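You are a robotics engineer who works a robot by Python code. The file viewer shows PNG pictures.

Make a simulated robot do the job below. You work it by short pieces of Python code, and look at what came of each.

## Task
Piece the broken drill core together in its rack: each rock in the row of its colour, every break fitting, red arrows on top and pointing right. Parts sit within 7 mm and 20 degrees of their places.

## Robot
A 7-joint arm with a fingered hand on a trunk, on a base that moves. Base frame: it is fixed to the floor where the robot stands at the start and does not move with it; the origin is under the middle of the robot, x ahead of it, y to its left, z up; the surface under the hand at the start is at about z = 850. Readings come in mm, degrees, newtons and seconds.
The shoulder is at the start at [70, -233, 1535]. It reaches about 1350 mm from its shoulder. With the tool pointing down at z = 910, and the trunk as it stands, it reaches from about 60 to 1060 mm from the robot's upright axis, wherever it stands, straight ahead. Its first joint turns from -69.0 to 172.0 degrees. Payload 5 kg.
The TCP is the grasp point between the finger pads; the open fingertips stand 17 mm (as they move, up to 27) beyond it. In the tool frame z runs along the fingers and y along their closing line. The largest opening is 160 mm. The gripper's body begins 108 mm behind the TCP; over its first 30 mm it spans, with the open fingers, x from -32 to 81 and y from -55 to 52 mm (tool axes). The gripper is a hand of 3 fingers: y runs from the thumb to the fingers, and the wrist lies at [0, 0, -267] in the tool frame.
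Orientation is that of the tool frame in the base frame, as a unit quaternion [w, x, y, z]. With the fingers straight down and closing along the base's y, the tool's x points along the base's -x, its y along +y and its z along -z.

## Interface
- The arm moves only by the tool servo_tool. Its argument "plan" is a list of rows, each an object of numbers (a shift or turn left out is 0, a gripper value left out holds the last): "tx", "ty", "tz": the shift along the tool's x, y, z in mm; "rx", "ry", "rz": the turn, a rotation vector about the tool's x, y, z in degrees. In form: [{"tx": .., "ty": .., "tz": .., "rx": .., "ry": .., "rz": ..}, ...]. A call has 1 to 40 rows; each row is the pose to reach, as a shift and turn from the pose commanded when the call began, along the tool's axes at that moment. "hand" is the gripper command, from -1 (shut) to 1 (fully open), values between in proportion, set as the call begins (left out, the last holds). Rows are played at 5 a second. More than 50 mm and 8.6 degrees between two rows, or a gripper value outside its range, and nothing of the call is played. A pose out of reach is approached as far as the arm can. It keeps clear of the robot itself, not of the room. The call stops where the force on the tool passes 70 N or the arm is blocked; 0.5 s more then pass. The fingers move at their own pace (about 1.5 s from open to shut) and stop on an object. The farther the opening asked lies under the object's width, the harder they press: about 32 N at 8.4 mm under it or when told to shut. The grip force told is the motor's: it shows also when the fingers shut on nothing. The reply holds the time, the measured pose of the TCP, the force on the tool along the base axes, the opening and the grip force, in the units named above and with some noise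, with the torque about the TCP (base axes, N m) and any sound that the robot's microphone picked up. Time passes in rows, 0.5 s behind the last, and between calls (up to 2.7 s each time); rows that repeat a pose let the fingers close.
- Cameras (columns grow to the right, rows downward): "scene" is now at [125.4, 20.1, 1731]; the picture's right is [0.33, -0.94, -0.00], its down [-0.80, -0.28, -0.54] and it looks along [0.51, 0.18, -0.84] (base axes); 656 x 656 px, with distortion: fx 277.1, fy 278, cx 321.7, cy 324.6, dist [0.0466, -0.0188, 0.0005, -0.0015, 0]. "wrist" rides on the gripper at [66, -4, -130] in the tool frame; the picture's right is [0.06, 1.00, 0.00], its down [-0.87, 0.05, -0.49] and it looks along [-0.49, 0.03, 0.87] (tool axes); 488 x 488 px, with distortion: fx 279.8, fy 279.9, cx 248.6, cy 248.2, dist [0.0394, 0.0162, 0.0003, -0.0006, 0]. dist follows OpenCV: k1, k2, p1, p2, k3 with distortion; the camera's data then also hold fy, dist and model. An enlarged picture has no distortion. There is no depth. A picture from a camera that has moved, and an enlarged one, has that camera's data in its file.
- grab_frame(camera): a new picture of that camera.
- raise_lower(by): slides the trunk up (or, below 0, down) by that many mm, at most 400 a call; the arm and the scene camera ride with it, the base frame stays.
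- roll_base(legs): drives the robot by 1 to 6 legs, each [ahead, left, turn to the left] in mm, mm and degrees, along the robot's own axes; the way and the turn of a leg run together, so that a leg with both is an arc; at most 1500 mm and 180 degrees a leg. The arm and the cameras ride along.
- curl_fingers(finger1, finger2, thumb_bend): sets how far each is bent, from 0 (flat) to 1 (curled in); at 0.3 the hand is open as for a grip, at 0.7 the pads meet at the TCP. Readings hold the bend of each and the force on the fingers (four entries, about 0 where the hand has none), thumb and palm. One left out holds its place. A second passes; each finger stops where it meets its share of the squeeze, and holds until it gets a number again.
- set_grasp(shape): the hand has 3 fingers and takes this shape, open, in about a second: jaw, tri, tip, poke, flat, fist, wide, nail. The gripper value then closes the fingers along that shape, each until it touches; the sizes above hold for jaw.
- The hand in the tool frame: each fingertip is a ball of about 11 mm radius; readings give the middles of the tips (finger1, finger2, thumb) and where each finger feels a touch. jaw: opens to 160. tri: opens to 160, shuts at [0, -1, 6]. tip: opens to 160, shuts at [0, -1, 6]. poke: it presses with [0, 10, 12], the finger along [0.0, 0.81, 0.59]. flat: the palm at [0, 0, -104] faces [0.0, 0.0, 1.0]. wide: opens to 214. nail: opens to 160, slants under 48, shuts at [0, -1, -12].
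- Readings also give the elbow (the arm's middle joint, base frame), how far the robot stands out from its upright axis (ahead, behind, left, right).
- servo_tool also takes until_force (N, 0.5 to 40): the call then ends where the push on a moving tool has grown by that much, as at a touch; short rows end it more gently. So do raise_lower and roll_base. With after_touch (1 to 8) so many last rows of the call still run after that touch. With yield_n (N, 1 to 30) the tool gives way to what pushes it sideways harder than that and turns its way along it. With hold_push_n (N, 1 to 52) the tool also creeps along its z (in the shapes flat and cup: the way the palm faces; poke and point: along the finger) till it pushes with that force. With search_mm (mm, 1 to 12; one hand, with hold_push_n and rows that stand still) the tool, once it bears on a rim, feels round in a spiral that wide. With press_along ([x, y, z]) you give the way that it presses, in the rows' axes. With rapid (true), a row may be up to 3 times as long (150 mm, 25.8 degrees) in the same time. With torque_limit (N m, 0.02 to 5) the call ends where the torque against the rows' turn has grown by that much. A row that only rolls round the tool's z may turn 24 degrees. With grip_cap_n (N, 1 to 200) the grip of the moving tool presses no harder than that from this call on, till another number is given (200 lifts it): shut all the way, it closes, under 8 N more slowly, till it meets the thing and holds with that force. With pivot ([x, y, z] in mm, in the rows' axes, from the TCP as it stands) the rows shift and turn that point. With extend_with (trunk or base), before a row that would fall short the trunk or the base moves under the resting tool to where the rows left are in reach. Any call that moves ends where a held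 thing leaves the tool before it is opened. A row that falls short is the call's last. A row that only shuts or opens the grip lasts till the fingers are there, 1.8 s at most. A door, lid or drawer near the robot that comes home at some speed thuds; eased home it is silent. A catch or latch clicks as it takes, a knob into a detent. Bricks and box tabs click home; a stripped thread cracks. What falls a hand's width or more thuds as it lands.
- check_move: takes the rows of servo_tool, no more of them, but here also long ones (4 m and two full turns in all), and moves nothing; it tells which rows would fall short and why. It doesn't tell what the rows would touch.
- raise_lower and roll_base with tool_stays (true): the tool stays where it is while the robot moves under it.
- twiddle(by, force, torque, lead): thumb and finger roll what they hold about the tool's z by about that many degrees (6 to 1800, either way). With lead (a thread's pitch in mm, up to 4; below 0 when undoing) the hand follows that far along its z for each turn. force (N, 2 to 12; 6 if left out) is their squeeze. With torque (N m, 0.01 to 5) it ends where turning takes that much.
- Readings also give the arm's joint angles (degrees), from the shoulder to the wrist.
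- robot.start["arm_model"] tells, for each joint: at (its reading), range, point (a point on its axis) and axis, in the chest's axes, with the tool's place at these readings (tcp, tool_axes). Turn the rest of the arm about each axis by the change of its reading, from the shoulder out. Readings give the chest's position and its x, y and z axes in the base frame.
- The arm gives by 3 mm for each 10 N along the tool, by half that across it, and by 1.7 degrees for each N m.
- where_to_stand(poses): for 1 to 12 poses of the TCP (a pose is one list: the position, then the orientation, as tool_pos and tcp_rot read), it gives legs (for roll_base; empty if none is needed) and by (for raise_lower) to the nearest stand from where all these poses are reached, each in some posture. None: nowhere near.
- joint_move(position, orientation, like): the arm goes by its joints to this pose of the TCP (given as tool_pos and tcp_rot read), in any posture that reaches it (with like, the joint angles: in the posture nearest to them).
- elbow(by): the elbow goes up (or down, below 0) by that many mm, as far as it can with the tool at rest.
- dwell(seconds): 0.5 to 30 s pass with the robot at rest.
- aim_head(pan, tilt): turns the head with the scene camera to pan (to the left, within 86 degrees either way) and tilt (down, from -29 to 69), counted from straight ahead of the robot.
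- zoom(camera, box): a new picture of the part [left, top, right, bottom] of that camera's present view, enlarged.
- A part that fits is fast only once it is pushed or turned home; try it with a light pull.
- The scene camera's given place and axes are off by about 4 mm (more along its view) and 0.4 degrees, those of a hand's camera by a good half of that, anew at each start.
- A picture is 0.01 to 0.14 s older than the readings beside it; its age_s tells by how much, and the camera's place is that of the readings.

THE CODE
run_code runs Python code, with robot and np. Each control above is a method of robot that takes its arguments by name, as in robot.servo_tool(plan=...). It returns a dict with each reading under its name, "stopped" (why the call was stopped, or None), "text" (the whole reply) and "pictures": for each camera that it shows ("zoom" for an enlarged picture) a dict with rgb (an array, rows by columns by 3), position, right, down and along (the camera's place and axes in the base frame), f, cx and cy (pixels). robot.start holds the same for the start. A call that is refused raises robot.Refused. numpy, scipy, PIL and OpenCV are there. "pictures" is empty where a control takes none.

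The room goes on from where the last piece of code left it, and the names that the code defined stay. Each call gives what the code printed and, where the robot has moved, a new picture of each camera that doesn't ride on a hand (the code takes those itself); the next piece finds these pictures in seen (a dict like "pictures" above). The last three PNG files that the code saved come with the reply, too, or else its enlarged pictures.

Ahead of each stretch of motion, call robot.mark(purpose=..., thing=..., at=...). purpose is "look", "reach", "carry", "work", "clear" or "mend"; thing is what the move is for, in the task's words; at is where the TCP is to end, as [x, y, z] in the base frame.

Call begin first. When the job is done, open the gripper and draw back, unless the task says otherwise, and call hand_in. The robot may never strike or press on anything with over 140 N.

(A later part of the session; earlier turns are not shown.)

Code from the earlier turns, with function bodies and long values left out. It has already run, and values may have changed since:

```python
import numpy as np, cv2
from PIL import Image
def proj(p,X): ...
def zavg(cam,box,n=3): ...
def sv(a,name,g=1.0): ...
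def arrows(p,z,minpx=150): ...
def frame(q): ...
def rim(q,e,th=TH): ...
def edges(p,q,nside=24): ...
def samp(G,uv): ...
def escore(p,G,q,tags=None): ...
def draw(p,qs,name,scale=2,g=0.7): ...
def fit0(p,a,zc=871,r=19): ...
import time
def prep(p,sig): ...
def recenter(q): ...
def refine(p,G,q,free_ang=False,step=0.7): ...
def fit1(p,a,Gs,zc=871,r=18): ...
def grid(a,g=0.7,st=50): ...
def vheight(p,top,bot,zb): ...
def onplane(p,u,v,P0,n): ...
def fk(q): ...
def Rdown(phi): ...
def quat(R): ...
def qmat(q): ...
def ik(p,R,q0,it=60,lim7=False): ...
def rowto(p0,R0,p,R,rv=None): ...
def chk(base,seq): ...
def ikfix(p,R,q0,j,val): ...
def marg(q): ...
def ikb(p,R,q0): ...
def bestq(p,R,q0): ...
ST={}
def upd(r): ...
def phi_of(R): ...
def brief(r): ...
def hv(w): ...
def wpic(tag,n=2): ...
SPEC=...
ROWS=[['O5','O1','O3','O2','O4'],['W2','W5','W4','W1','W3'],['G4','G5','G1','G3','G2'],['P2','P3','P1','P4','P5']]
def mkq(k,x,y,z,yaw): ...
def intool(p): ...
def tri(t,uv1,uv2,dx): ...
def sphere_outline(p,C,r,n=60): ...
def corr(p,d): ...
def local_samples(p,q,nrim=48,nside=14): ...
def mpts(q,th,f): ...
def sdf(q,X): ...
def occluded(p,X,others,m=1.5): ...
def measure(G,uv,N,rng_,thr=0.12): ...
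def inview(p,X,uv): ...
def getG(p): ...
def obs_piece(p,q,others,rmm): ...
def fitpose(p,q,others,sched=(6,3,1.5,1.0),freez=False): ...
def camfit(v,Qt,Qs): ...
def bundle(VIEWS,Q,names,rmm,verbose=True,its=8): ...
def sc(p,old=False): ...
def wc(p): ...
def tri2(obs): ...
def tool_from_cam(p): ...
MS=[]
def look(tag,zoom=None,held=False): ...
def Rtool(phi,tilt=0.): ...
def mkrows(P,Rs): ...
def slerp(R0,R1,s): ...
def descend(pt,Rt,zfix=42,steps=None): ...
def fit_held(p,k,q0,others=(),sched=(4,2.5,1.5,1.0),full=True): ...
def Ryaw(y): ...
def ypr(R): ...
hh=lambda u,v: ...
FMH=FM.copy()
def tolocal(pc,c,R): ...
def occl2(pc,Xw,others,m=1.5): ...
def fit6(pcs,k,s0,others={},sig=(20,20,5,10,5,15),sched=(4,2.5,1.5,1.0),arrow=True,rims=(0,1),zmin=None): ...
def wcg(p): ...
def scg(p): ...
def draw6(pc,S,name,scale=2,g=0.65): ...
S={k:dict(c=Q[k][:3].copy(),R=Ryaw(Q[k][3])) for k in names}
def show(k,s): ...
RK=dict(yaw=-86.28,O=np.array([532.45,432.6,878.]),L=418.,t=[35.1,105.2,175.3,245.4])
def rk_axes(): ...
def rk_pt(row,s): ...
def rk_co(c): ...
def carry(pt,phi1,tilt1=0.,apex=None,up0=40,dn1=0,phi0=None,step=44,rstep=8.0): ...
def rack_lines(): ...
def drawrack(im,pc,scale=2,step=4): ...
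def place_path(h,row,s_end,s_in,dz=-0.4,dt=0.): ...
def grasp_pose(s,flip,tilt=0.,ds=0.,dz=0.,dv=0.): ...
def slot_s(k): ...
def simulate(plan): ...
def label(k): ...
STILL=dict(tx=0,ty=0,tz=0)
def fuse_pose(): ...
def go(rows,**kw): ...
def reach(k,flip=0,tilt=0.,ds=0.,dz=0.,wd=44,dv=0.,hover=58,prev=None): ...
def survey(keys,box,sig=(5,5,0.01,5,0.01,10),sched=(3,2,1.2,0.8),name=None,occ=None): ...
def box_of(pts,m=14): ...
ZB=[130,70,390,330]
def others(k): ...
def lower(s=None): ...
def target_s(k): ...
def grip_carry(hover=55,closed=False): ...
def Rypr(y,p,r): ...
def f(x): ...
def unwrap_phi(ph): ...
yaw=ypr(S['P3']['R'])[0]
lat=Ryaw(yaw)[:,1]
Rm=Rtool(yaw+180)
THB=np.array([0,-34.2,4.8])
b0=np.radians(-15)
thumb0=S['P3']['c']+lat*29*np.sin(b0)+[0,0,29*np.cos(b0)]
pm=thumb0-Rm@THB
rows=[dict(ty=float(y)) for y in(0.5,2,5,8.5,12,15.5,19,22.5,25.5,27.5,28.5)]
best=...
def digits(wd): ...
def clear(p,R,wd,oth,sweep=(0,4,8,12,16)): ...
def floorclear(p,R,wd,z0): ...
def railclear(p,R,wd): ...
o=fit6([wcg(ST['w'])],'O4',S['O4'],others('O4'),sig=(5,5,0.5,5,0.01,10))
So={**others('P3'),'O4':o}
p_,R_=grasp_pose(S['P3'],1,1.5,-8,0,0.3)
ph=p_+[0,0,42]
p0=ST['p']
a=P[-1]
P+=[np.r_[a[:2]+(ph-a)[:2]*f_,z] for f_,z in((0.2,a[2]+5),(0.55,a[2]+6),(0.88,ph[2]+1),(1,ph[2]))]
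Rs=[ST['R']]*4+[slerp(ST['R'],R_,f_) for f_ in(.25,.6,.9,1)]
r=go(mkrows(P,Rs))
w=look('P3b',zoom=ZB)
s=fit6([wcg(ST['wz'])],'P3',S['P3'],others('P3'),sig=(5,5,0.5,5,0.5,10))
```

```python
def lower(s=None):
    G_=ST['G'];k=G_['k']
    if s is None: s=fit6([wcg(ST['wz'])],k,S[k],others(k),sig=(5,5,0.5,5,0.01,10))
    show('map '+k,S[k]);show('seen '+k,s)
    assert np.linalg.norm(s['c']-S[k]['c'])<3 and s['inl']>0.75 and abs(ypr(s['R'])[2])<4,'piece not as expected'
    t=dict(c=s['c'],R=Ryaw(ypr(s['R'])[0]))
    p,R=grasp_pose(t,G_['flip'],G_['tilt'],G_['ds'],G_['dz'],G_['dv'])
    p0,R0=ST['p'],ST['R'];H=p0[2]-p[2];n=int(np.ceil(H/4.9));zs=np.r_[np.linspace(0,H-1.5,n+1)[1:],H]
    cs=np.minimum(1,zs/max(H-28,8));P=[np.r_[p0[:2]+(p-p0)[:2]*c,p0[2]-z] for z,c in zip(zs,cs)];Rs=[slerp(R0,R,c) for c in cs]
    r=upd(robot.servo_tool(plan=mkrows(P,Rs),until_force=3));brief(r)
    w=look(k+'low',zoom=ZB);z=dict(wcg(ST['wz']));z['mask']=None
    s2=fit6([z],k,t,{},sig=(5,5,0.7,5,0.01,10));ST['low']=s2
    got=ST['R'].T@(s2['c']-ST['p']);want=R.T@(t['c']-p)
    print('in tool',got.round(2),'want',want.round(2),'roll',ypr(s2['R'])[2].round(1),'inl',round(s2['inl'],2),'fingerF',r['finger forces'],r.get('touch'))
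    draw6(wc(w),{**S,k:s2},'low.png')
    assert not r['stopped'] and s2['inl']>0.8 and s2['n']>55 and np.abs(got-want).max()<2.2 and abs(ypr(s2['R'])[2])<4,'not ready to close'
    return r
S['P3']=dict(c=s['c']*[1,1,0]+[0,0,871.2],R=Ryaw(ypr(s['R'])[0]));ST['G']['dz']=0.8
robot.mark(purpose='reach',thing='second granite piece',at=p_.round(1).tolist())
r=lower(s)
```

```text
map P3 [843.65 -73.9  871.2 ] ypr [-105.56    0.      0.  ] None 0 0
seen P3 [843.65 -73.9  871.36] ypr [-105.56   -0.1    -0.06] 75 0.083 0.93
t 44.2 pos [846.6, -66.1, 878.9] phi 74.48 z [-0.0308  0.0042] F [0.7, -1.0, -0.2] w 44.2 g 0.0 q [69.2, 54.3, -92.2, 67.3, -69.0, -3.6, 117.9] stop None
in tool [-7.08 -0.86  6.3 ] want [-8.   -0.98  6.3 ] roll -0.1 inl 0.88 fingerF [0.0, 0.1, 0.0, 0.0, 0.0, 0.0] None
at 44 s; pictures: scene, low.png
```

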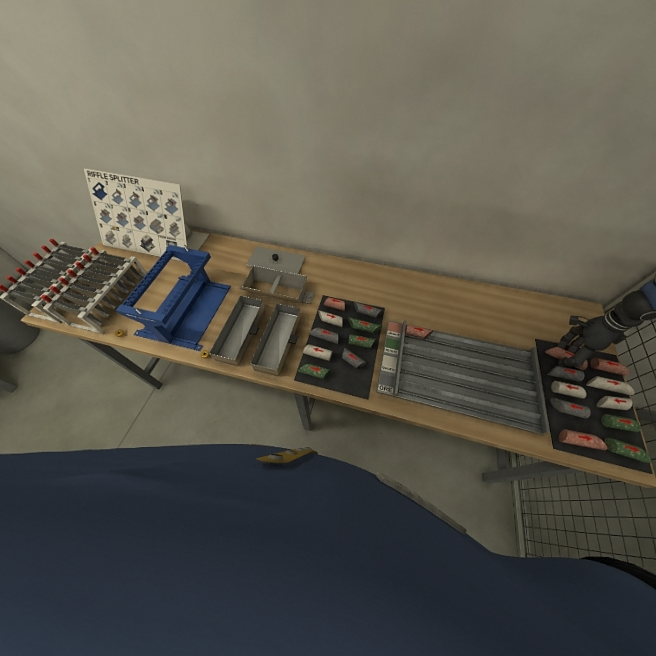

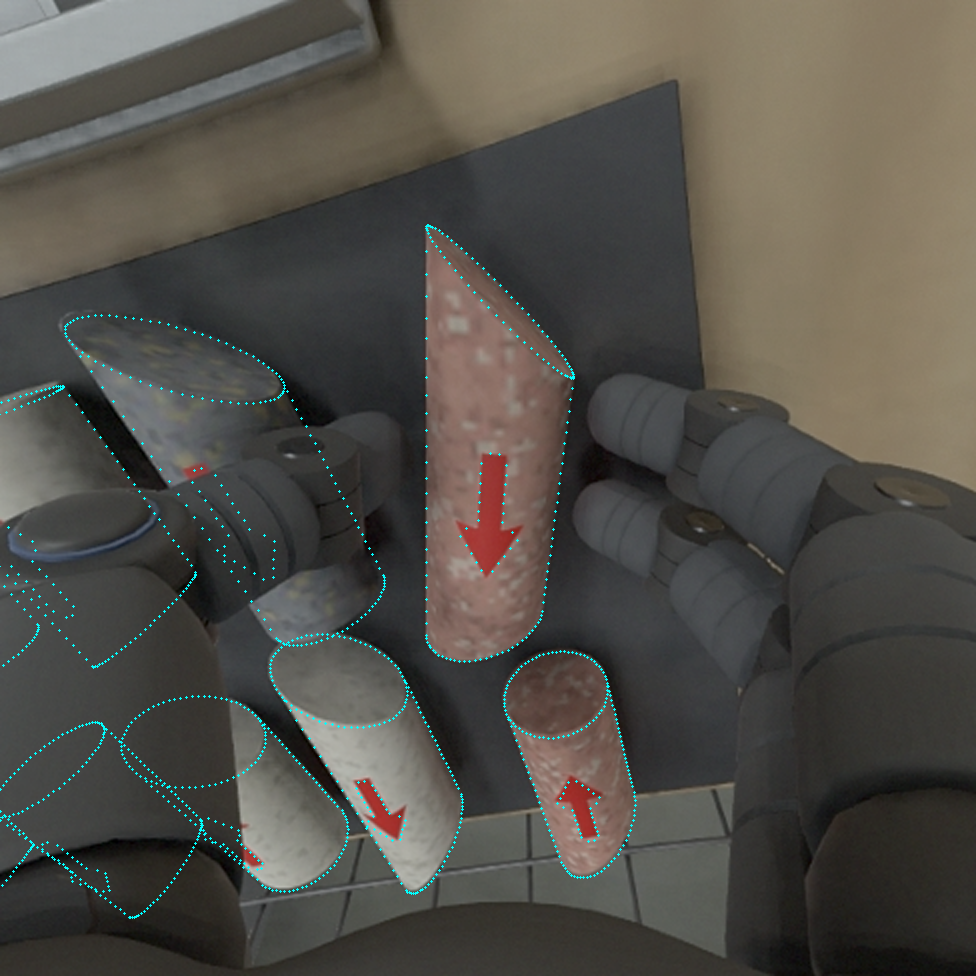

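```python
r=grip_carry()
```

```text
t 48.4 pos [784.4, 324.8, 938.9] phi 93.97 z [-0.0311 -0.0011] F [-0.5, -0.1, -2.4] w 30.3 g 20.2 q [77.7, 39.0, -100.4, 97.7, -74.2, -10.9, 144.0] stop None
touch [[14.9, 17.2, 5.9], [-15.6, 16.1, 6.9], [0.4, -17.6, 6.0]]
held P3 [785.87 318.13 931.62] ypr [-86.58   0.6   -1.7 ] 69 0.108 0.86
in tool [-6.99 -0.23  7.04] rack [130.67 245.46  53.62]
at 48 s; pictures: scene, w.png
```

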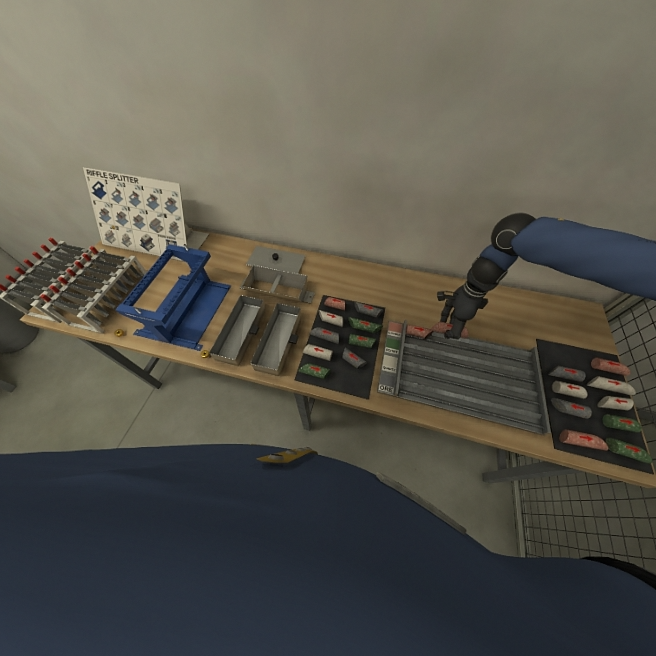

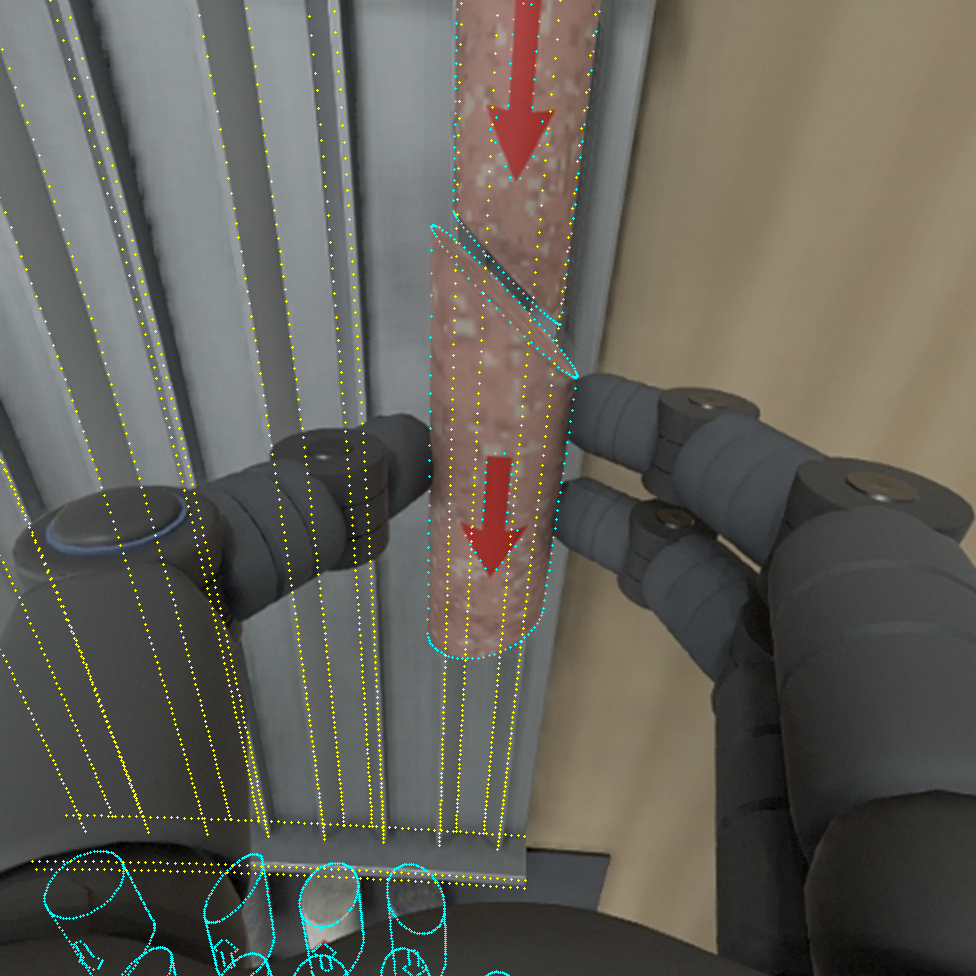

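```python
def see_prev(k,h):
    """previous piece of the row as this wrist picture shows it (same pose error as the held piece)"""
    i,j,_=slot_s(k)
    if j==0: return None
    pv=ROWS[i][j-1];pics=[wcg(ST['w']),wcg(ST['wz'])]
    for z in pics: z['mask']=FMH
    s=fit6(pics,pv,S[pv],{**others(pv),k:h},sig=(1.0,1.0,0.5,0.3,0.01,1.0),sched=(2.5,1.5,1.0),zmin=-9)
    if s is None: print('previous piece not seen');return S[pv]
    print('prev',pv,'map',rk_co(S[pv]['c']).round(2),'seen',rk_co(s['c']).round(2),s['n'],round(s['inl'],2))
    assert np.linalg.norm(s['c']-S[pv]['c'])<2.5 and s['inl']>0.5,'previous piece moved?'
    return s
def gap_to(k,h,pv_s):
    """gap along the row between the tail face of k and the head face before it (or the wall)"""
    i,j,_=slot_s(k);es,et=rk_axes();tail=h['c']-h['R'][:,0]*SPEC[k][2]/2
    if j==0: return rk_co(tail)[0]
    pv=ROWS[i][j-1];head=pv_s['c']+pv_s['R'][:,0]*SPEC[pv][2]/2;d=tail-head
    return d@es-(d@et)*np.tan(np.radians(SPEC[k][0]))
def set_down(gap=None,gin=2.2,dz=-0.5):
    k=ST['G']['k'];h=ST['h'];i,j,_=slot_s(k);pv_s=see_prev(k,h);es,et=rk_axes()
    if gap is None: gap=1.8 if j==0 else 0.1
    dt=0 if j==0 else 0.7*(rk_co(pv_s['c'])[1]-rk_co(S[ROWS[i][j-1]]['c'])[1])
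    dzz=0 if j==0 else 0.5*(pv_s['c'][2]-878)
    t0=dict(c=rk_pt(i,100)+et*dt,R=Ryaw(RK['yaw']));s_end=100+gap-gap_to(k,t0,pv_s);s_in=s_end+gin
    if j==4:
        slack=RK['L']-(s_end-gap+SPEC[k][2]/2)+(rk_co(pv_s['c'])[0]-rk_co(S[ROWS[i][3]]['c'])[0]);s_in=s_end-gap+slack/2;print('slack',round(slack,2))
    Hc=ST['R'].T@(h['c']-ST['p']);HR=ST['R'].T@h['R'];Rt=Ryaw(RK['yaw'])@HR.T
    at=lambda s,z:rk_pt(i,s)+et*dt+[0,0,z+dzz]-Rt@Hc
    p0,R0=ST['p'],ST['R'];H=p0[2]-at(s_in,0)[2]
    zs=[H-(H-38)*0.35,H-(H-38)*0.8,36,28,20,13,7,3.2];cs=[.45,.9,1,1,1,1,1,1]
    P=[np.r_[p0[:2]+(at(s_in,z)-p0)[:2]*c,at(s_in,z)[2]] for z,c in zip(zs,cs)];Rs=[slerp(R0,Rt,c) for c in cs]
    P+=[at(s_in+(s_end-s_in)*0.6,1.6),at(s_end,1.0),at(s_end,dz)];Rs+=[Rt]*3
    r=go(mkrows(P,Rs))
    w=look(k+'set',zoom=ZB,held=True);z=dict(wcg(ST['wz']));z['mask']=None
    h=fit6([z],k,dict(c=ST['p']+ST['R']@Hc,R=ST['R']@HR),sig=(3,3,0.7,3,2,10),sched=(2,1.5,1));ST['h']=h;show('set '+k,h)
    pv2=see_prev(k,h);g=gap_to(k,h,pv2);ST['gap']=g
    print('rack',rk_co(h['c']).round(2),'aim s',round(s_end,2),'gap',round(g,2),'in tool',(ST['R'].T@(h['c']-ST['p'])).round(2),'tilt',np.degrees(np.arcsin(-ST['R'][2,1])).round(1))
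    Image.fromarray(draw6(wc(w),{k:h} if j==0 else {k:h,ROWS[i][j-1]:pv2},None)).save('set.png')
    S[k]=dict(c=h['c']*[1,1,0]+[0,0,878],R=Ryaw(RK['yaw']))
    return r
r=set_down()
```

```text
prev P2 map [ 42.64 245.19   0.  ] seen [ 41.32 245.22   0.29] 100 0.98
t 50.7 pos [785.0, 326.6, 886.6] phi 94.21 z [ 0.0046 -0.0097] F [0.9, -1.6, 0.2] w 30.4 g 20.0 q [74.0, 38.1, -101.8, 95.2, -69.7, -15.3, 141.5] stop None
set P3 [784.46 318.42 879.72] ypr [-86.11  -0.53  -0.23] 67 0.112 0.79
prev P2 map [ 42.64 245.19   0.  ] seen [ 41.66 244.33   0.08] 50 0.76
rack [130.29 244.07   1.72] aim s 129.15 gap 1.46 in tool [-7.51 -0.2   7.14] tilt -0.2
at 51 s; pictures: scene, set.png
```

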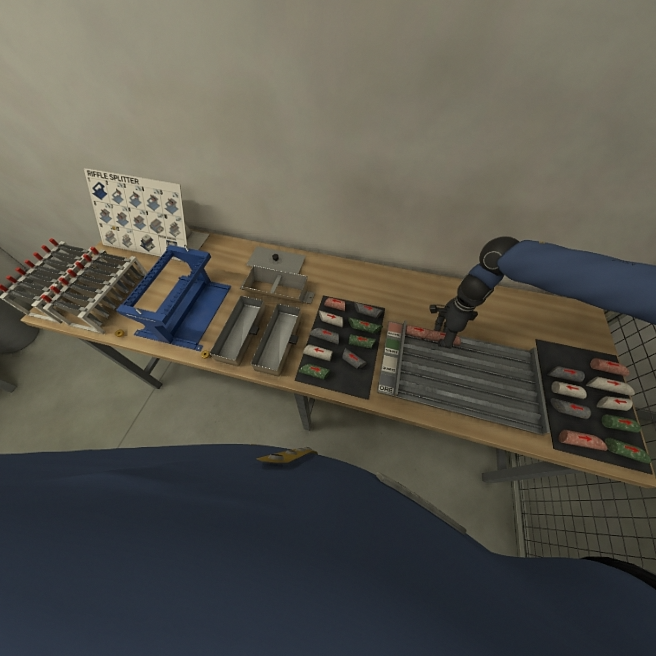

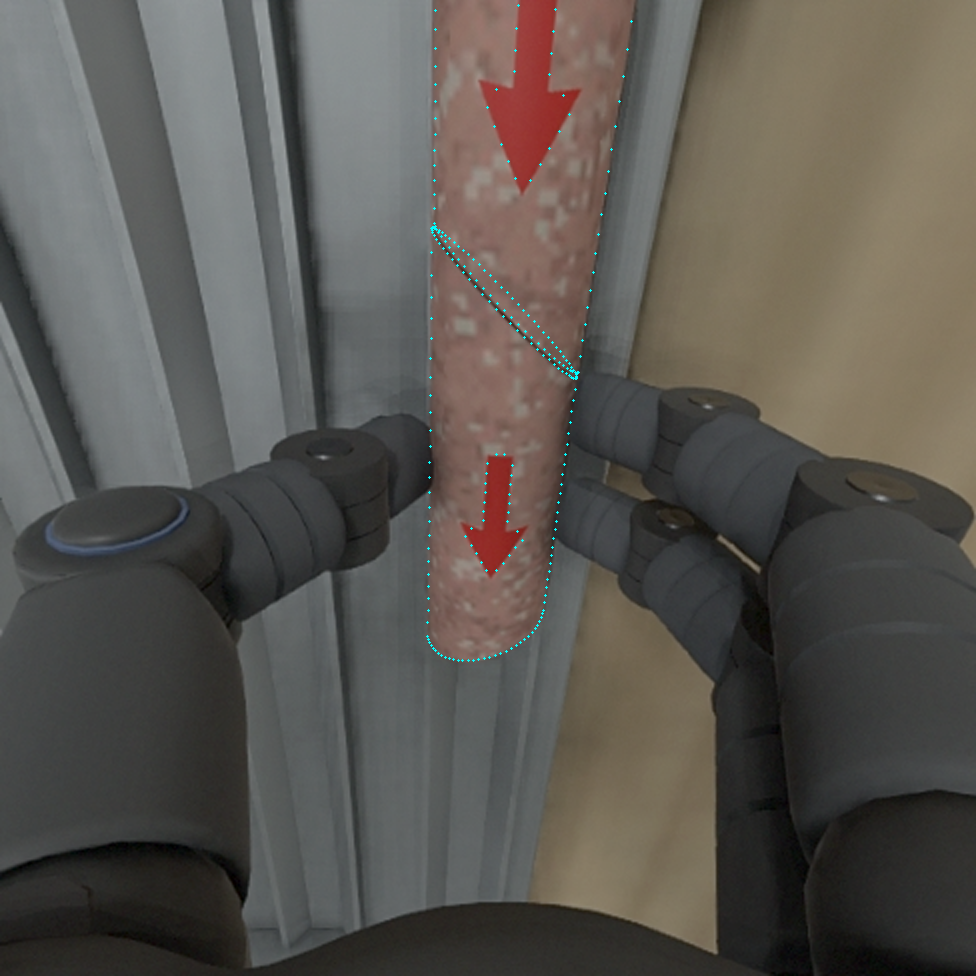

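```python
S['O4']=dict(c=np.array([779.7,-64.3,871.2]),R=Ryaw(-84.6))
def finger_range(k,flip,ds):
    """margin of the two fingers and the thumb from the piece's ends"""
    a,b,L=SPEC[k];v=(18 if flip else -18)
    lo=lambda v:-L/2+v*np.tan(np.radians(a));hi=lambda v:L/2+v*np.tan(np.radians(b))
    return min(ds-15-lo(v),hi(v)-ds-15,ds-lo(-v),hi(-v)-ds)
def evalg(k,St,flip,tilt,ds,dz,wd,dv,wrel=42):
    oth={a:b for a,b in St.items() if a!=k};p,R=grasp_pose(St[k],flip,tilt,ds,dz,dv)
    own=clear(p,R,wd,{k:St[k]});nb=clear(p,R,wd,oth,sweep=(0,5));fl=floorclear(p,R,wd,853.2)
    i,j,s=slot_s(k);p2,R2=grasp_pose(dict(c=rk_pt(i,s),R=Ryaw(RK['yaw'])),flip,tilt-1.2,ds,dz)
    oth2={a:b for a,b in oth.items() if a not in ROWS[i]};nb2=clear(p2,R2,wrel,oth2,sweep=(0,));rl=railclear(p2,R2,33)
    return dict(own=(own[0][0],own[1][0]),nb=(nb[0][0],nb[1][0]),fl=fl,nb2=(nb2[0][0],nb2[1][0]),rl=rl,end=round(finger_range(k,flip,ds),1))
def cost(e,x):
    pen=lambda v,t,w=1:w*max(0,t-v)**2
    return (sum(pen(v,3.3,0.6) for v in e['own'])+sum(pen(v,3.0) for v in e['nb'])+pen(e['fl'],2,1.5)+sum(pen(v,2.5,0.6) for v in e['nb2'])+sum(pen(v,1.8,0.7) for v in e['rl'])+pen(e['end'],7,0.5)
       +0.01*x[0]**2+0.008*x[1]**2+0.25*(x[2]-0.3)**2+0.02*(x[3]-43)**2+0.02*x[4]**2)
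def optg(k,St,flip):
    x=np.array([0,0,0.5,43,0.]);st=np.array([2,4,1,1,1.]);f=lambda x:cost(evalg(k,St,flip,*x),x);c=f(x)
    for sc_ in(1,1,.5,.5):
        for i in range(5):
            for sg in(1,-1):
                while True:
                    y=x.copy();y[i]+=sg*st[i]*sc_;d=f(y)
                    if d<c-1e-3: x,c=y,d
                    else: break
    return x,c,evalg(k,St,flip,*x)
def plan_all(order):
    St={k:dict(v) for k,v in S.items()}
    for k in order:
        for flip in(0,1):
            x,c,e=optg(k,St,flip);ph=unwrap_phi(ypr(St[k]['R'])[0]+180*flip)
            print(k,'flip',flip,'phi %.0f->%.0f'%(ph,-266 if flip else -86),'x',x,'cost %.1f'%c,e)
        i,j,s=slot_s(k);St[k]=dict(c=rk_pt(i,s),R=Ryaw(RK['yaw']))
t0=time.time();plan_all(['P1','P4','P5','G4','G5','G1','G3','G2','O5','O1','O3','O2','O4','W2','W5','W4','W1','W3']);print(time.time()-t0)
```

```text
P1 flip 0 phi -271->-86 x [ 0.   0.   0.5 43.   0. ] cost 0.0 {'own': (3.5, 3.4), 'nb': (15.8, 7.0), 'fl': 2.5, 'nb2': (99, 99), 'rl': (2.1, 2.3, 3.1), 'end': 13.4}
P1 flip 1 phi -91->-266 x [-4.   0.   1.5 43.   0. ] cost 0.6 {'own': (3.6, 3.4), 'nb': (3.0, 26.1), 'fl': 3.1, 'nb2': (99, 99), 'rl': (4.4, 1.5, 2.7), 'end': 26.6}
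P4 flip 0 phi -82->-86 x [ 0.   0.   0.5 43.   0. ] cost 0.0 {'own': (3.5, 3.4), 'nb': (58.2, 19.9), 'fl': 2.5, 'nb2': (99, 99), 'rl': (2.1, 2.3, 3.1), 'end': 29.9}
P4 flip 1 phi -262->-266 x [ 0.   0.   0.5 43.   0. ] cost 0.0 {'own': (3.5, 3.4), 'nb': (9.5, 72.7), 'fl': 2.5, 'nb2': (99, 99), 'rl': (2.1, 2.3, 3.1), 'end': 14.9}
P5 flip 0 phi -267->-86 x [ 0.   0.   0.5 43.   0. ] cost 0.0 {'own': (3.5, 3.4), 'nb': (70.6, 3.9), 'fl': 2.5, 'nb2': (38.1, 92.8), 'rl': (2.1, 2.3, 3.1), 'end': 7.4}
P5 flip 1 phi -87->-266 x [-6.   0.   2.  42.5 -0.5] cost 1.6 {'own': (3.0, 3.6), 'nb': (2.6, 72.0), 'fl': 2.3, 'nb2': (91.7, 41.6), 'rl': (5.6, 1.1, 2.1), 'end': 22.4}
G4 flip 0 phi -82->-86 x [ 3. 16.  4. 40.  1.] cost 9.6 {'own': (3.0, 1.5), 'nb': (2.4, 1.8), 'fl': 4.4, 'nb2': (71.8, 6.8), 'rl': (3.8, 6.3, 5.2), 'end': 10.6}
G4 flip 1 phi -262->-266 x [-12.    4.    5.5  42.   -2. ] cost 9.5 {'own': (2.5, 4.3), 'nb': (2.3, 4.9), 'fl': 1.8, 'nb2': (9.3, 71.0), 'rl': (10.9, 1.4, 2.5), 'end': 9.4}
G5 flip 0 phi -91->-86 x [ 0.   0.   0.5 43.   0. ] cost 0.0 {'own': (3.5, 3.4), 'nb': (82.3, 64.4), 'fl': 2.5, 'nb2': (71.8, 4.1), 'rl': (2.1, 2.3, 3.1), 'end': 15.9}
G5 flip 1 phi -271->-266 x [-4.   0.   1.5 43.   0. ] cost 0.7 {'own': (3.6, 3.4), 'nb': (56.8, 83.0), 'fl': 3.1, 'nb2': (2.0, 71.6), 'rl': (4.4, 1.5, 2.7), 'end': 7.4}
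G1 flip 0 phi -89->-86 x [-8.  -4.   3.5 42.  -1. ] cost 5.3 {'own': (2.6, 3.7), 'nb': (2.4, 3.6), 'fl': 2.5, 'nb2': (71.8, 1.1), 'rl': (7.6, 1.5, 2.5), 'end': 15.9}
G1 flip 1 phi -269->-266 x [-3. -8.  3. 41.  0.] cost 3.6 {'own': (2.7, 2.5), 'nb': (3.4, 2.3), 'fl': 5.3, 'nb2': (2.2, 71.7), 'rl': (5.3, 3.2, 4.7), 'end': 26.9}
G3 flip 0 phi -89->-86 x [ 0.   0.   0.5 43.   0. ] cost 0.0 {'own': (3.5, 3.4), 'nb': (71.4, 3.6), 'fl': 2.5, 'nb2': (73.1, 5.3), 'rl': (2.1, 2.3, 3.1), 'end': 18.4}
G3 flip 1 phi -269->-266 x [-6.   0.   2.5 42.5 -0.5] cost 1.8 {'own': (3.1, 3.6), 'nb': (2.7, 71.6), 'fl': 2.8, 'nb2': (5.0, 72.8), 'rl': (6.0, 1.5, 2.6), 'end': 9.9}
G2 flip 0 phi -264->-86 x [ 0.   0.   0.5 43.   0. ] cost 0.0 {'own': (3.5, 3.4), 'nb': (45.8, 13.5), 'fl': 2.5, 'nb2': (25.2, 5.3), 'rl': (2.1, 2.3, 3.1), 'end': 27.5}
G2 flip 1 phi -84->-266 x [-3.  0.  1. 43.  0.] cost 0.5 {'own': (3.6, 3.4), 'nb': (3.1, 60.2), 'fl': 3.2, 'nb2': (1.9, 36.7), 'rl': (3.7, 1.6, 2.7), 'end': 20.9}
O5 flip 0 phi -268->-86 x [-11.   -2.    4.5  41.5  -1. ] cost 6.7 {'own': (2.8, 3.2), 'nb': (2.5, 38.7), 'fl': 1.7, 'nb2': (99, 56.0), 'rl': (9.6, 1.0, 2.0), 'end': 20.5}
O5 flip 1 phi -88->-266 x [ 5.   0.   2.5 42.   1. ] cost 2.9 {'own': (3.8, 2.3), 'nb': (37.0, 2.2), 'fl': 1.7, 'nb2': (61.3, 99), 'rl': (1.8, 5.8, 2.8), 'end': 7.4}
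O1 flip 0 phi -93->-86 x [ 0.   0.   0.5 43.   0. ] cost 0.0 {'own': (3.5, 3.4), 'nb': (52.5, 99), 'fl': 2.5, 'nb2': (99, 67.9), 'rl': (2.1, 2.3, 3.1), 'end': 14.9}
O1 flip 1 phi -273->-266 x [ 0.   0.   0.5 43.   0. ] cost 0.0 {'own': (3.5, 3.4), 'nb': (86.8, 64.8), 'fl': 2.5, 'nb2': (63.3, 99), 'rl': (2.1, 2.3, 3.1), 'end': 29.9}
O3 flip 0 phi -290->-86 x [ 0.   0.   0.5 43.   0. ] cost 0.0 {'own': (3.5, 3.4), 'nb': (44.9, 41.3), 'fl': 2.5, 'nb2': (99, 67.9), 'rl': (2.1, 2.3, 3.1), 'end': 29.1}
O3 flip 1 phi -110->-266 x [ 0.   0.   0.5 43.   0. ] cost 0.0 {'own': (3.5, 3.4), 'nb': (28.9, 56.7), 'fl': 2.5, 'nb2': (63.3, 99), 'rl': (2.1, 2.3, 3.1), 'end': 15.9}
O2 flip 0 phi -273->-86 x [-4.   0.   1.5 42.5  0. ] cost 0.6 {'own': (3.4, 3.1), 'nb': (3.0, 7.6), 'fl': 3.1, 'nb2': (99, 63.7), 'rl': (4.4, 1.5, 2.7), 'end': 14.9}
O2 flip 1 phi -93->-266 x [-3.  0.  1. 43.  0.] cost 0.2 {'own': (3.6, 3.4), 'nb': (3.1, 5.6), 'fl': 3.2, 'nb2': (65.0, 99), 'rl': (3.7, 1.6, 2.7), 'end': 29.9}
O4 flip 0 phi -85->-86 x [-14.    2.    6.5  40.   -2. ] cost 14.4 {'own': (2.1, 3.1), 'nb': (1.8, 59.9), 'fl': 1.8, 'nb2': (99, 53.1), 'rl': (12.6, 1.3, 2.5), 'end': 23.0}
O4 flip 1 phi -265->-266 x [ 9.   0.   4.5 38.   2. ] cost 15.3 {'own': (2.5, 0.1), 'nb': (58.9, 1.3), 'fl': 1.8, 'nb2': (59.7, 99), 'rl': (1.7, 9.0, 3.0), 'end': 9.9}
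W2 flip 0 phi -269->-86 x [-3.  0.  1. 43.  0.] cost 0.5 {'own': (3.6, 3.4), 'nb': (69.0, 99), 'fl': 3.2, 'nb2': (1.9, 3.9), 'rl': (3.7, 1.6, 2.7), 'end': 23.4}
W2 flip 1 phi -89->-266 x [-3.  0.  1. 43.  0.] cost 0.5 {'own': (3.6, 3.4), 'nb': (99, 70.7), 'fl': 3.2, 'nb2': (1.9, 3.9), 'rl': (3.7, 1.6, 2.7), 'end': 30.0}
W5 flip 0 phi -259->-86 x [-12.   -2.    6.5  40.   -2.5] cost 16.0 {'own': (1.4, 3.8), 'nb': (1.7, 58.0), 'fl': 2.9, 'nb2': (11.0, 1.4), 'rl': (11.8, 2.2, 3.5), 'end': 6.9}
W5 flip 1 phi -79->-266 x [ 2.  12.   5.5 40.   1. ] cost 12.5 {'own': (3.2, 1.7), 'nb': (33.9, 1.8), 'fl': 6.4, 'nb2': (1.0, 8.2), 'rl': (5.3, 7.1, 7.1), 'end': 7.9}
W4 flip 0 phi -86->-86 x [-3.  0.  1. 43.  0.] cost 0.5 {'own': (3.6, 3.4), 'nb': (56.4, 99), 'fl': 3.2, 'nb2': (1.9, 3.9), 'rl': (3.7, 1.6, 2.7), 'end': 32.4}
W4 flip 1 phi -266->-266 x [-3.  0.  1. 43.  0.] cost 0.5 {'own': (3.6, 3.4), 'nb': (86.9, 66.6), 'fl': 3.2, 'nb2': (1.9, 3.9), 'rl': (3.7, 1.6, 2.7), 'end': 17.4}
W1 flip 0 phi -91->-86 x [-3.  0.  1. 43.  0.] cost 0.5 {'own': (3.6, 3.4), 'nb': (99, 99), 'fl': 3.2, 'nb2': (1.9, 3.9), 'rl': (3.7, 1.6, 2.7), 'end': 12.4}
W1 flip 1 phi -271->-266 x [-3.  0.  1. 43.  0.] cost 0.5 {'own': (3.6, 3.4), 'nb': (99, 99), 'fl': 3.2, 'nb2': (1.9, 3.9), 'rl': (3.7, 1.6, 2.7), 'end': 20.9}
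W3 flip 0 phi -265->-86 x [-3.  0.  1. 43.  0.] cost 0.5 {'own': (3.6, 3.4), 'nb': (66.9, 82.9), 'fl': 3.2, 'nb2': (1.9, 3.9), 'rl': (3.7, 1.6, 2.7), 'end': 13.4}
W3 flip 1 phi -85->-266 x [-3.  0.  1. 43.  0.] cost 0.5 {'own': (3.6, 3.4), 'nb': (68.2, 81.5), 'fl': 3.2, 'nb2': (1.9, 3.9), 'rl': (3.7, 1.6, 2.7), 'end': 20.0}
16.192278385162354
at 51 s; pictures: none, as the robot has not moved
```

```python
def reach(k,flip=0,tilt=0.,ds=0.,dz=0.5,wd=43,dv=0.,hover=44):
    p,R=grasp_pose(S[k],flip,tilt,ds,dz,dv)
    P,Rs=carry(p+[0,0,hover],unwrap_phi(phi_of(R)),tilt,up0=38,phi0=unwrap_phi(phi_of(ST['R'])))
    rows=mkrows(P,Rs);t=robot.check_move(plan=rows)['text']
    if not t.startswith('every row'): raise RuntimeError(t)
    prev=ST['G']['k'];ST['G']=dict(k=k,flip=flip,tilt=tilt,ds=ds,dz=dz,wd=wd,dv=dv)
    robot.mark(purpose='reach',thing=label(k),at=p.round(1).tolist())
    r=go([STILL]+rows,hand=hv(wd-0.3))
    w=look(k,zoom=ZB);draw6(wc(w),S,'w.png')
    i,j,_=slot_s(prev);check_row(i)
    return r
PLACED=['P2','P3']
def check_row(i,name='sv.png'):
    ks=[k for k in ROWS[i] if rk_co(S[k]['c'])[2]>-2]
    out={}
    for a in range(0,len(ks),3):
        grp=ks[a:a+3];pts=[S[k]['c']+S[k]['R'][:,0]*d for k in grp for d in(-55,55)]
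        out.update(survey(grp,box_of(pts,6),sig=(3,3,0.01,2,0.01,8),sched=(2.5,1.5,1,0.8)))
    for k in ks:
        if k in out and out[k]['inl']>0.55 and out[k]['n']>35: S[k]=out[k]
        else: print(k,'poorly seen',None if k not in out else (out[k]['n'],out[k]['inl'],rk_co(out[k]['c']).round(1)))
    for n_,k in enumerate(ks):
        s=S[k];c=rk_co(s['c']);print(' ',k,'s %.2f dt %.2f'%(c[0],c[1]-RK['t'][i]),'yaw %.1f roll %.1f'%(ypr(s['R'])[0]-RK['yaw'],ypr(s['R'])[2]),'gap %.2f'%gap_to(k,s,S[ks[n_-1]]),s.get('n'),round(s.get('inl',0),2))
    p=zavg('scene',box_of([rk_pt(i,0),rk_co(S[ks[-1]]['c'])[0]*rk_axes()[0]+rk_pt(i,60)],10),1);sv(cv2.resize(p['rgb'],None,fx=1.5,fy=1.5,interpolation=cv2.INTER_CUBIC),name,0.7)
r=reach('P1',0)
```

```text
t 55.1 pos [812.9, 720.6, 918.9] phi 89.19 z [ 0.0028 -0.0057] F [-0.1, 0.2, 0.7] w 41.7 g 0.1 q [76.4, 1.1, -101.8, 73.0, -74.7, -10.0, 162.6] stop None
  P2 s 42.42 dt -0.34 yaw 0.0 roll 0.4 gap 2.42 55 0.89
  P3 s 130.65 dt -1.01 yaw 0.4 roll -2.3 gap 1.62 62 0.79
at 55 s; pictures: scene, w.png, sv.png
```

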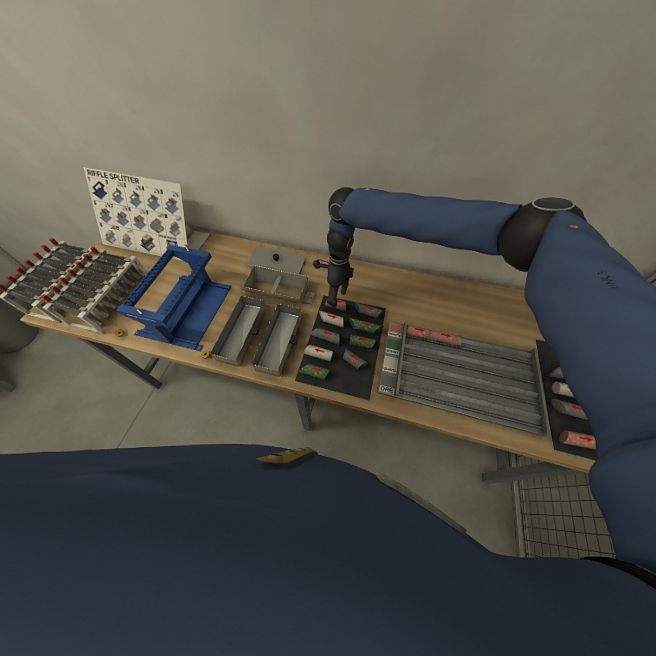

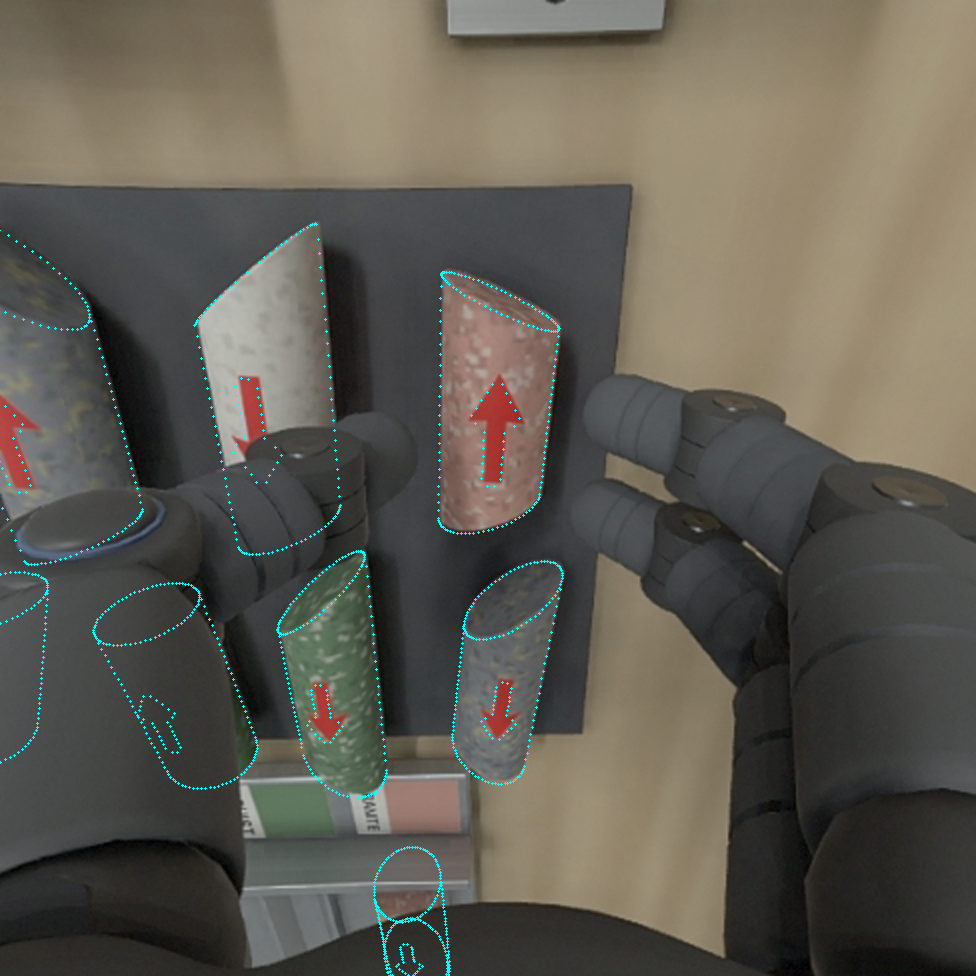

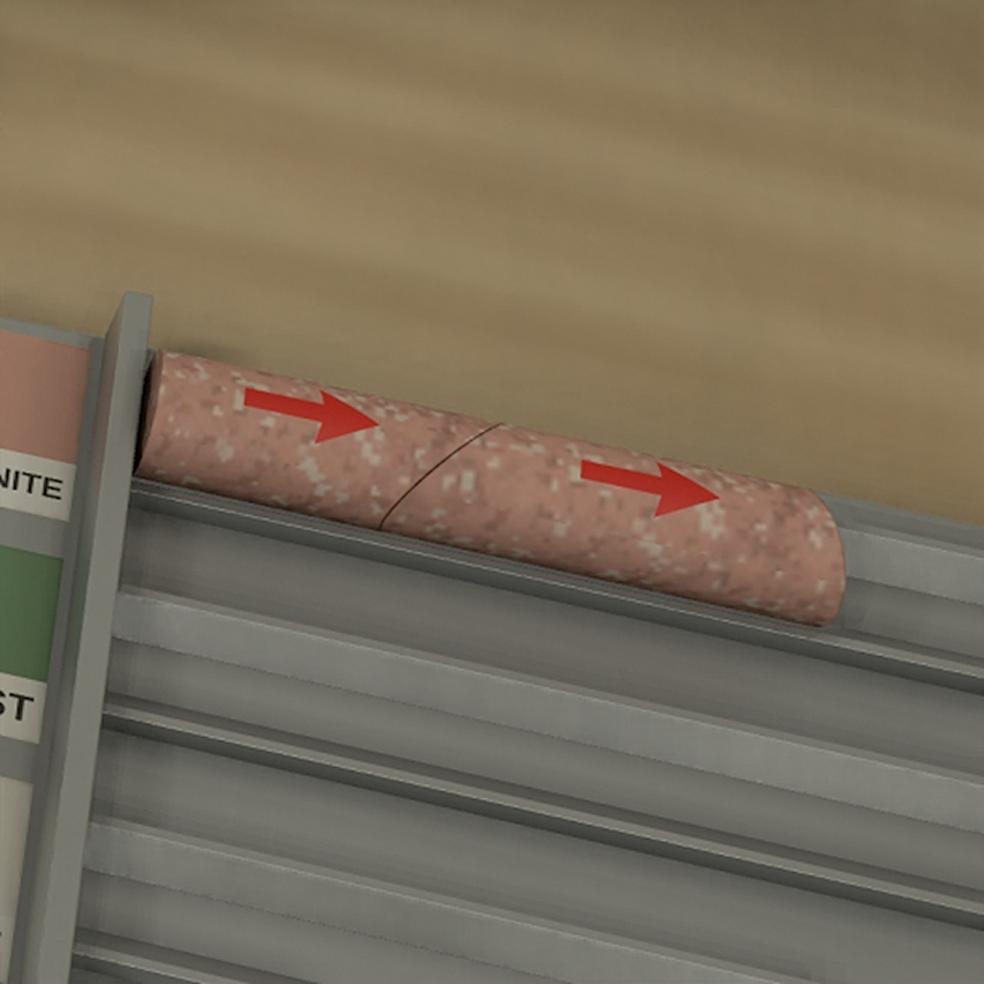

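```python
r=lower();r=grip_carry()
```

```text
map P1 [811.77 719.42 871.23] ypr [89.31  0.    0.  ] None 0 0
seen P1 [812.42 720.32 870.97] ypr [89.42 -0.    0.  ] 106 0.072 0.94
t 57.4 pos [812.2, 720.4, 880.0] phi 89.68 z [-0.     -0.0028] F [0.9, 0.1, -0.4] w 41.7 g 0.1 q [74.5, 0.3, -103.6, 70.0, -72.1, -10.5, 160.2] stop None
in tool [-0.74 -0.56  6.71] want [-0.  -0.7  6. ] roll 0.0 inl 0.97 fingerF [0.0, 0.0, 0.0, 0.0, 0.0, 0.0] None
t 64.4 pos [791.1, 233.4, 935.8] phi -86.43 z [0.0027 0.0057] F [-0.4, 1.1, -1.8] w 30.9 g 19.8 q [92.2, 42.4, -124.2, 99.3, -57.1, -3.6, -38.4] stop None
touch [[15.0, 18.8, 6.2], [-15.4, 18.2, 6.2], [0.7, -17.9, 5.4]]
held P1 [791.68 235.49 928.57] ypr [-86.86   0.51   0.57] 106 0.052 0.97
in tool [-1.07  0.1   6.37] rack [213.51 245.9   50.57]
at 64 s; pictures: scene, low.png, w.png
```

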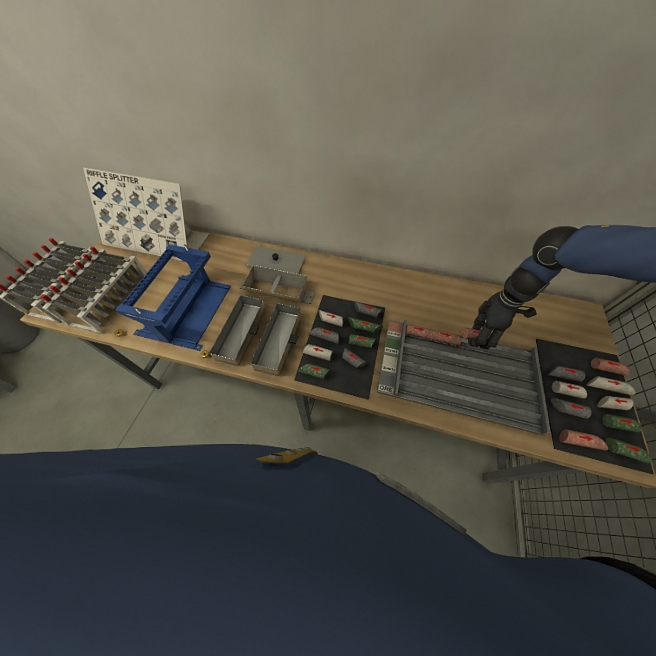

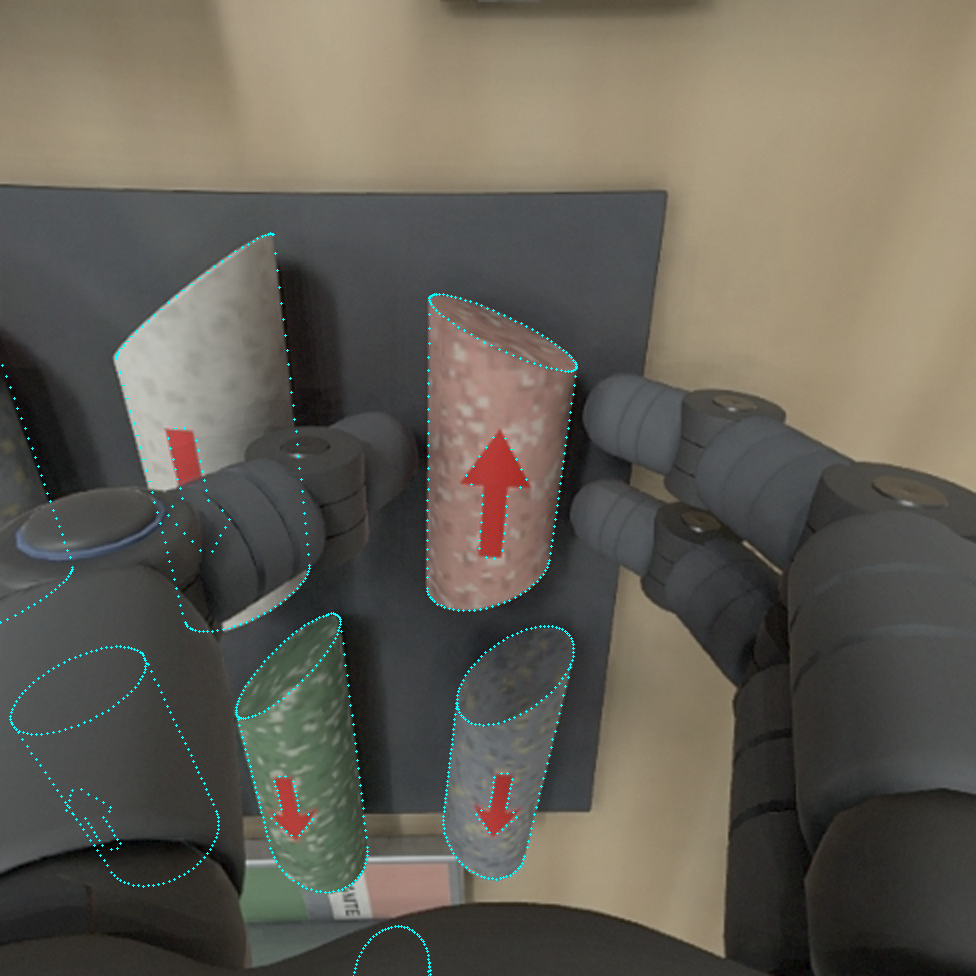

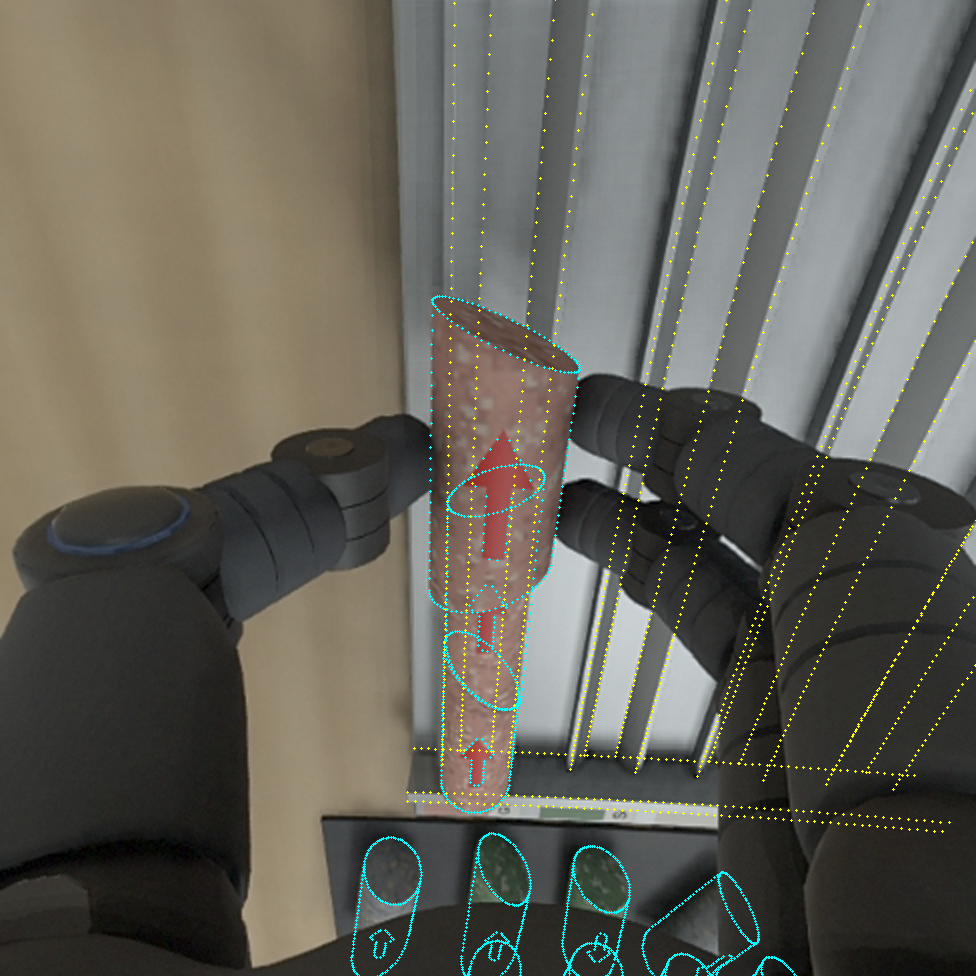

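```python
def hand_mask(pc,wd):
    h_,w_=pc['rgb'].shape[:2];m=np.zeros((h_,w_),np.uint8);balls=[]
    for X,rad,Nl in digits(wd):
        top=X[-1];X=np.vstack([X,np.linspace(top,[top[0],np.sign(top[1])*25,-110],8)]);balls+=[(x,rad+4.5) for x in X]
    balls+=[(np.array([0,0,z]),58) for z in(-130,-170,-210,-260)]+[(np.array([66,-4,-135]),32)]
    for x,rad in balls:
        Xw=ST['p']+ST['R']@x;u=proj(pc,Xw)[0];rr=rad*pc['f']/((Xw-pc['position'])@pc['along'])*1.1
        if abs(u).max()<5000: cv2.circle(m,(int(u[0]),int(u[1])),int(rr),1,-1)
    return m>0
def scene_held(k,h,name=None):
    i,j,_=slot_s(k);pts=[h['c']+h['R'][:,0]*d for d in(-60,60)]+([S[ROWS[i][j-1]]['c']-rk_axes()[0]*50] if j else [])
    p=zavg('scene',box_of(pts,8),2);pc=scg(p);pc['mask']=hand_mask(pc,33);pc['base']=None
    s=fit6([pc],k,h,{},sig=(2,1,0.3,0.3,0.3,0.5),sched=(2.5,1.5,1,0.8),zmin=-9)
    pv=None
    if j: pv=fit6([pc],ROWS[i][j-1],S[ROWS[i][j-1]],{**others(ROWS[i][j-1]),k:h},sig=(2,1,0.01,0.3,0.01,1),sched=(2,1.5,1,0.8),zmin=-9)
    if name: 
        im=draw6(pc,{k:s} if pv is None else {k:s,ROWS[i][j-1]:pv},None);Image.fromarray(im).save(name)
    return s,pv
sh,pv=scene_held('P1',ST['h'],'sv.png');print(rk_co(ST['h']['c']).round(2),rk_co(sh['c']).round(2),sh['n'],sh['inl'],rk_co(pv['c']).round(2),pv['n'],pv['inl'])
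print(np.mean([m['position'] for m in MS],0),np.std([m['position'] for m in MS],0),len(MS))
```

```text
[213.51 245.9   50.57] [215.02 245.34  50.53] 31 0.7741935483870968 [130.85 244.47  -0.  ] 63 0.7619047619047619
[  65.62217572   -3.91419902 -129.04597837] [0.81666101 0.75727491 0.80674145] 18
at 64 s; pictures: sv.png
```

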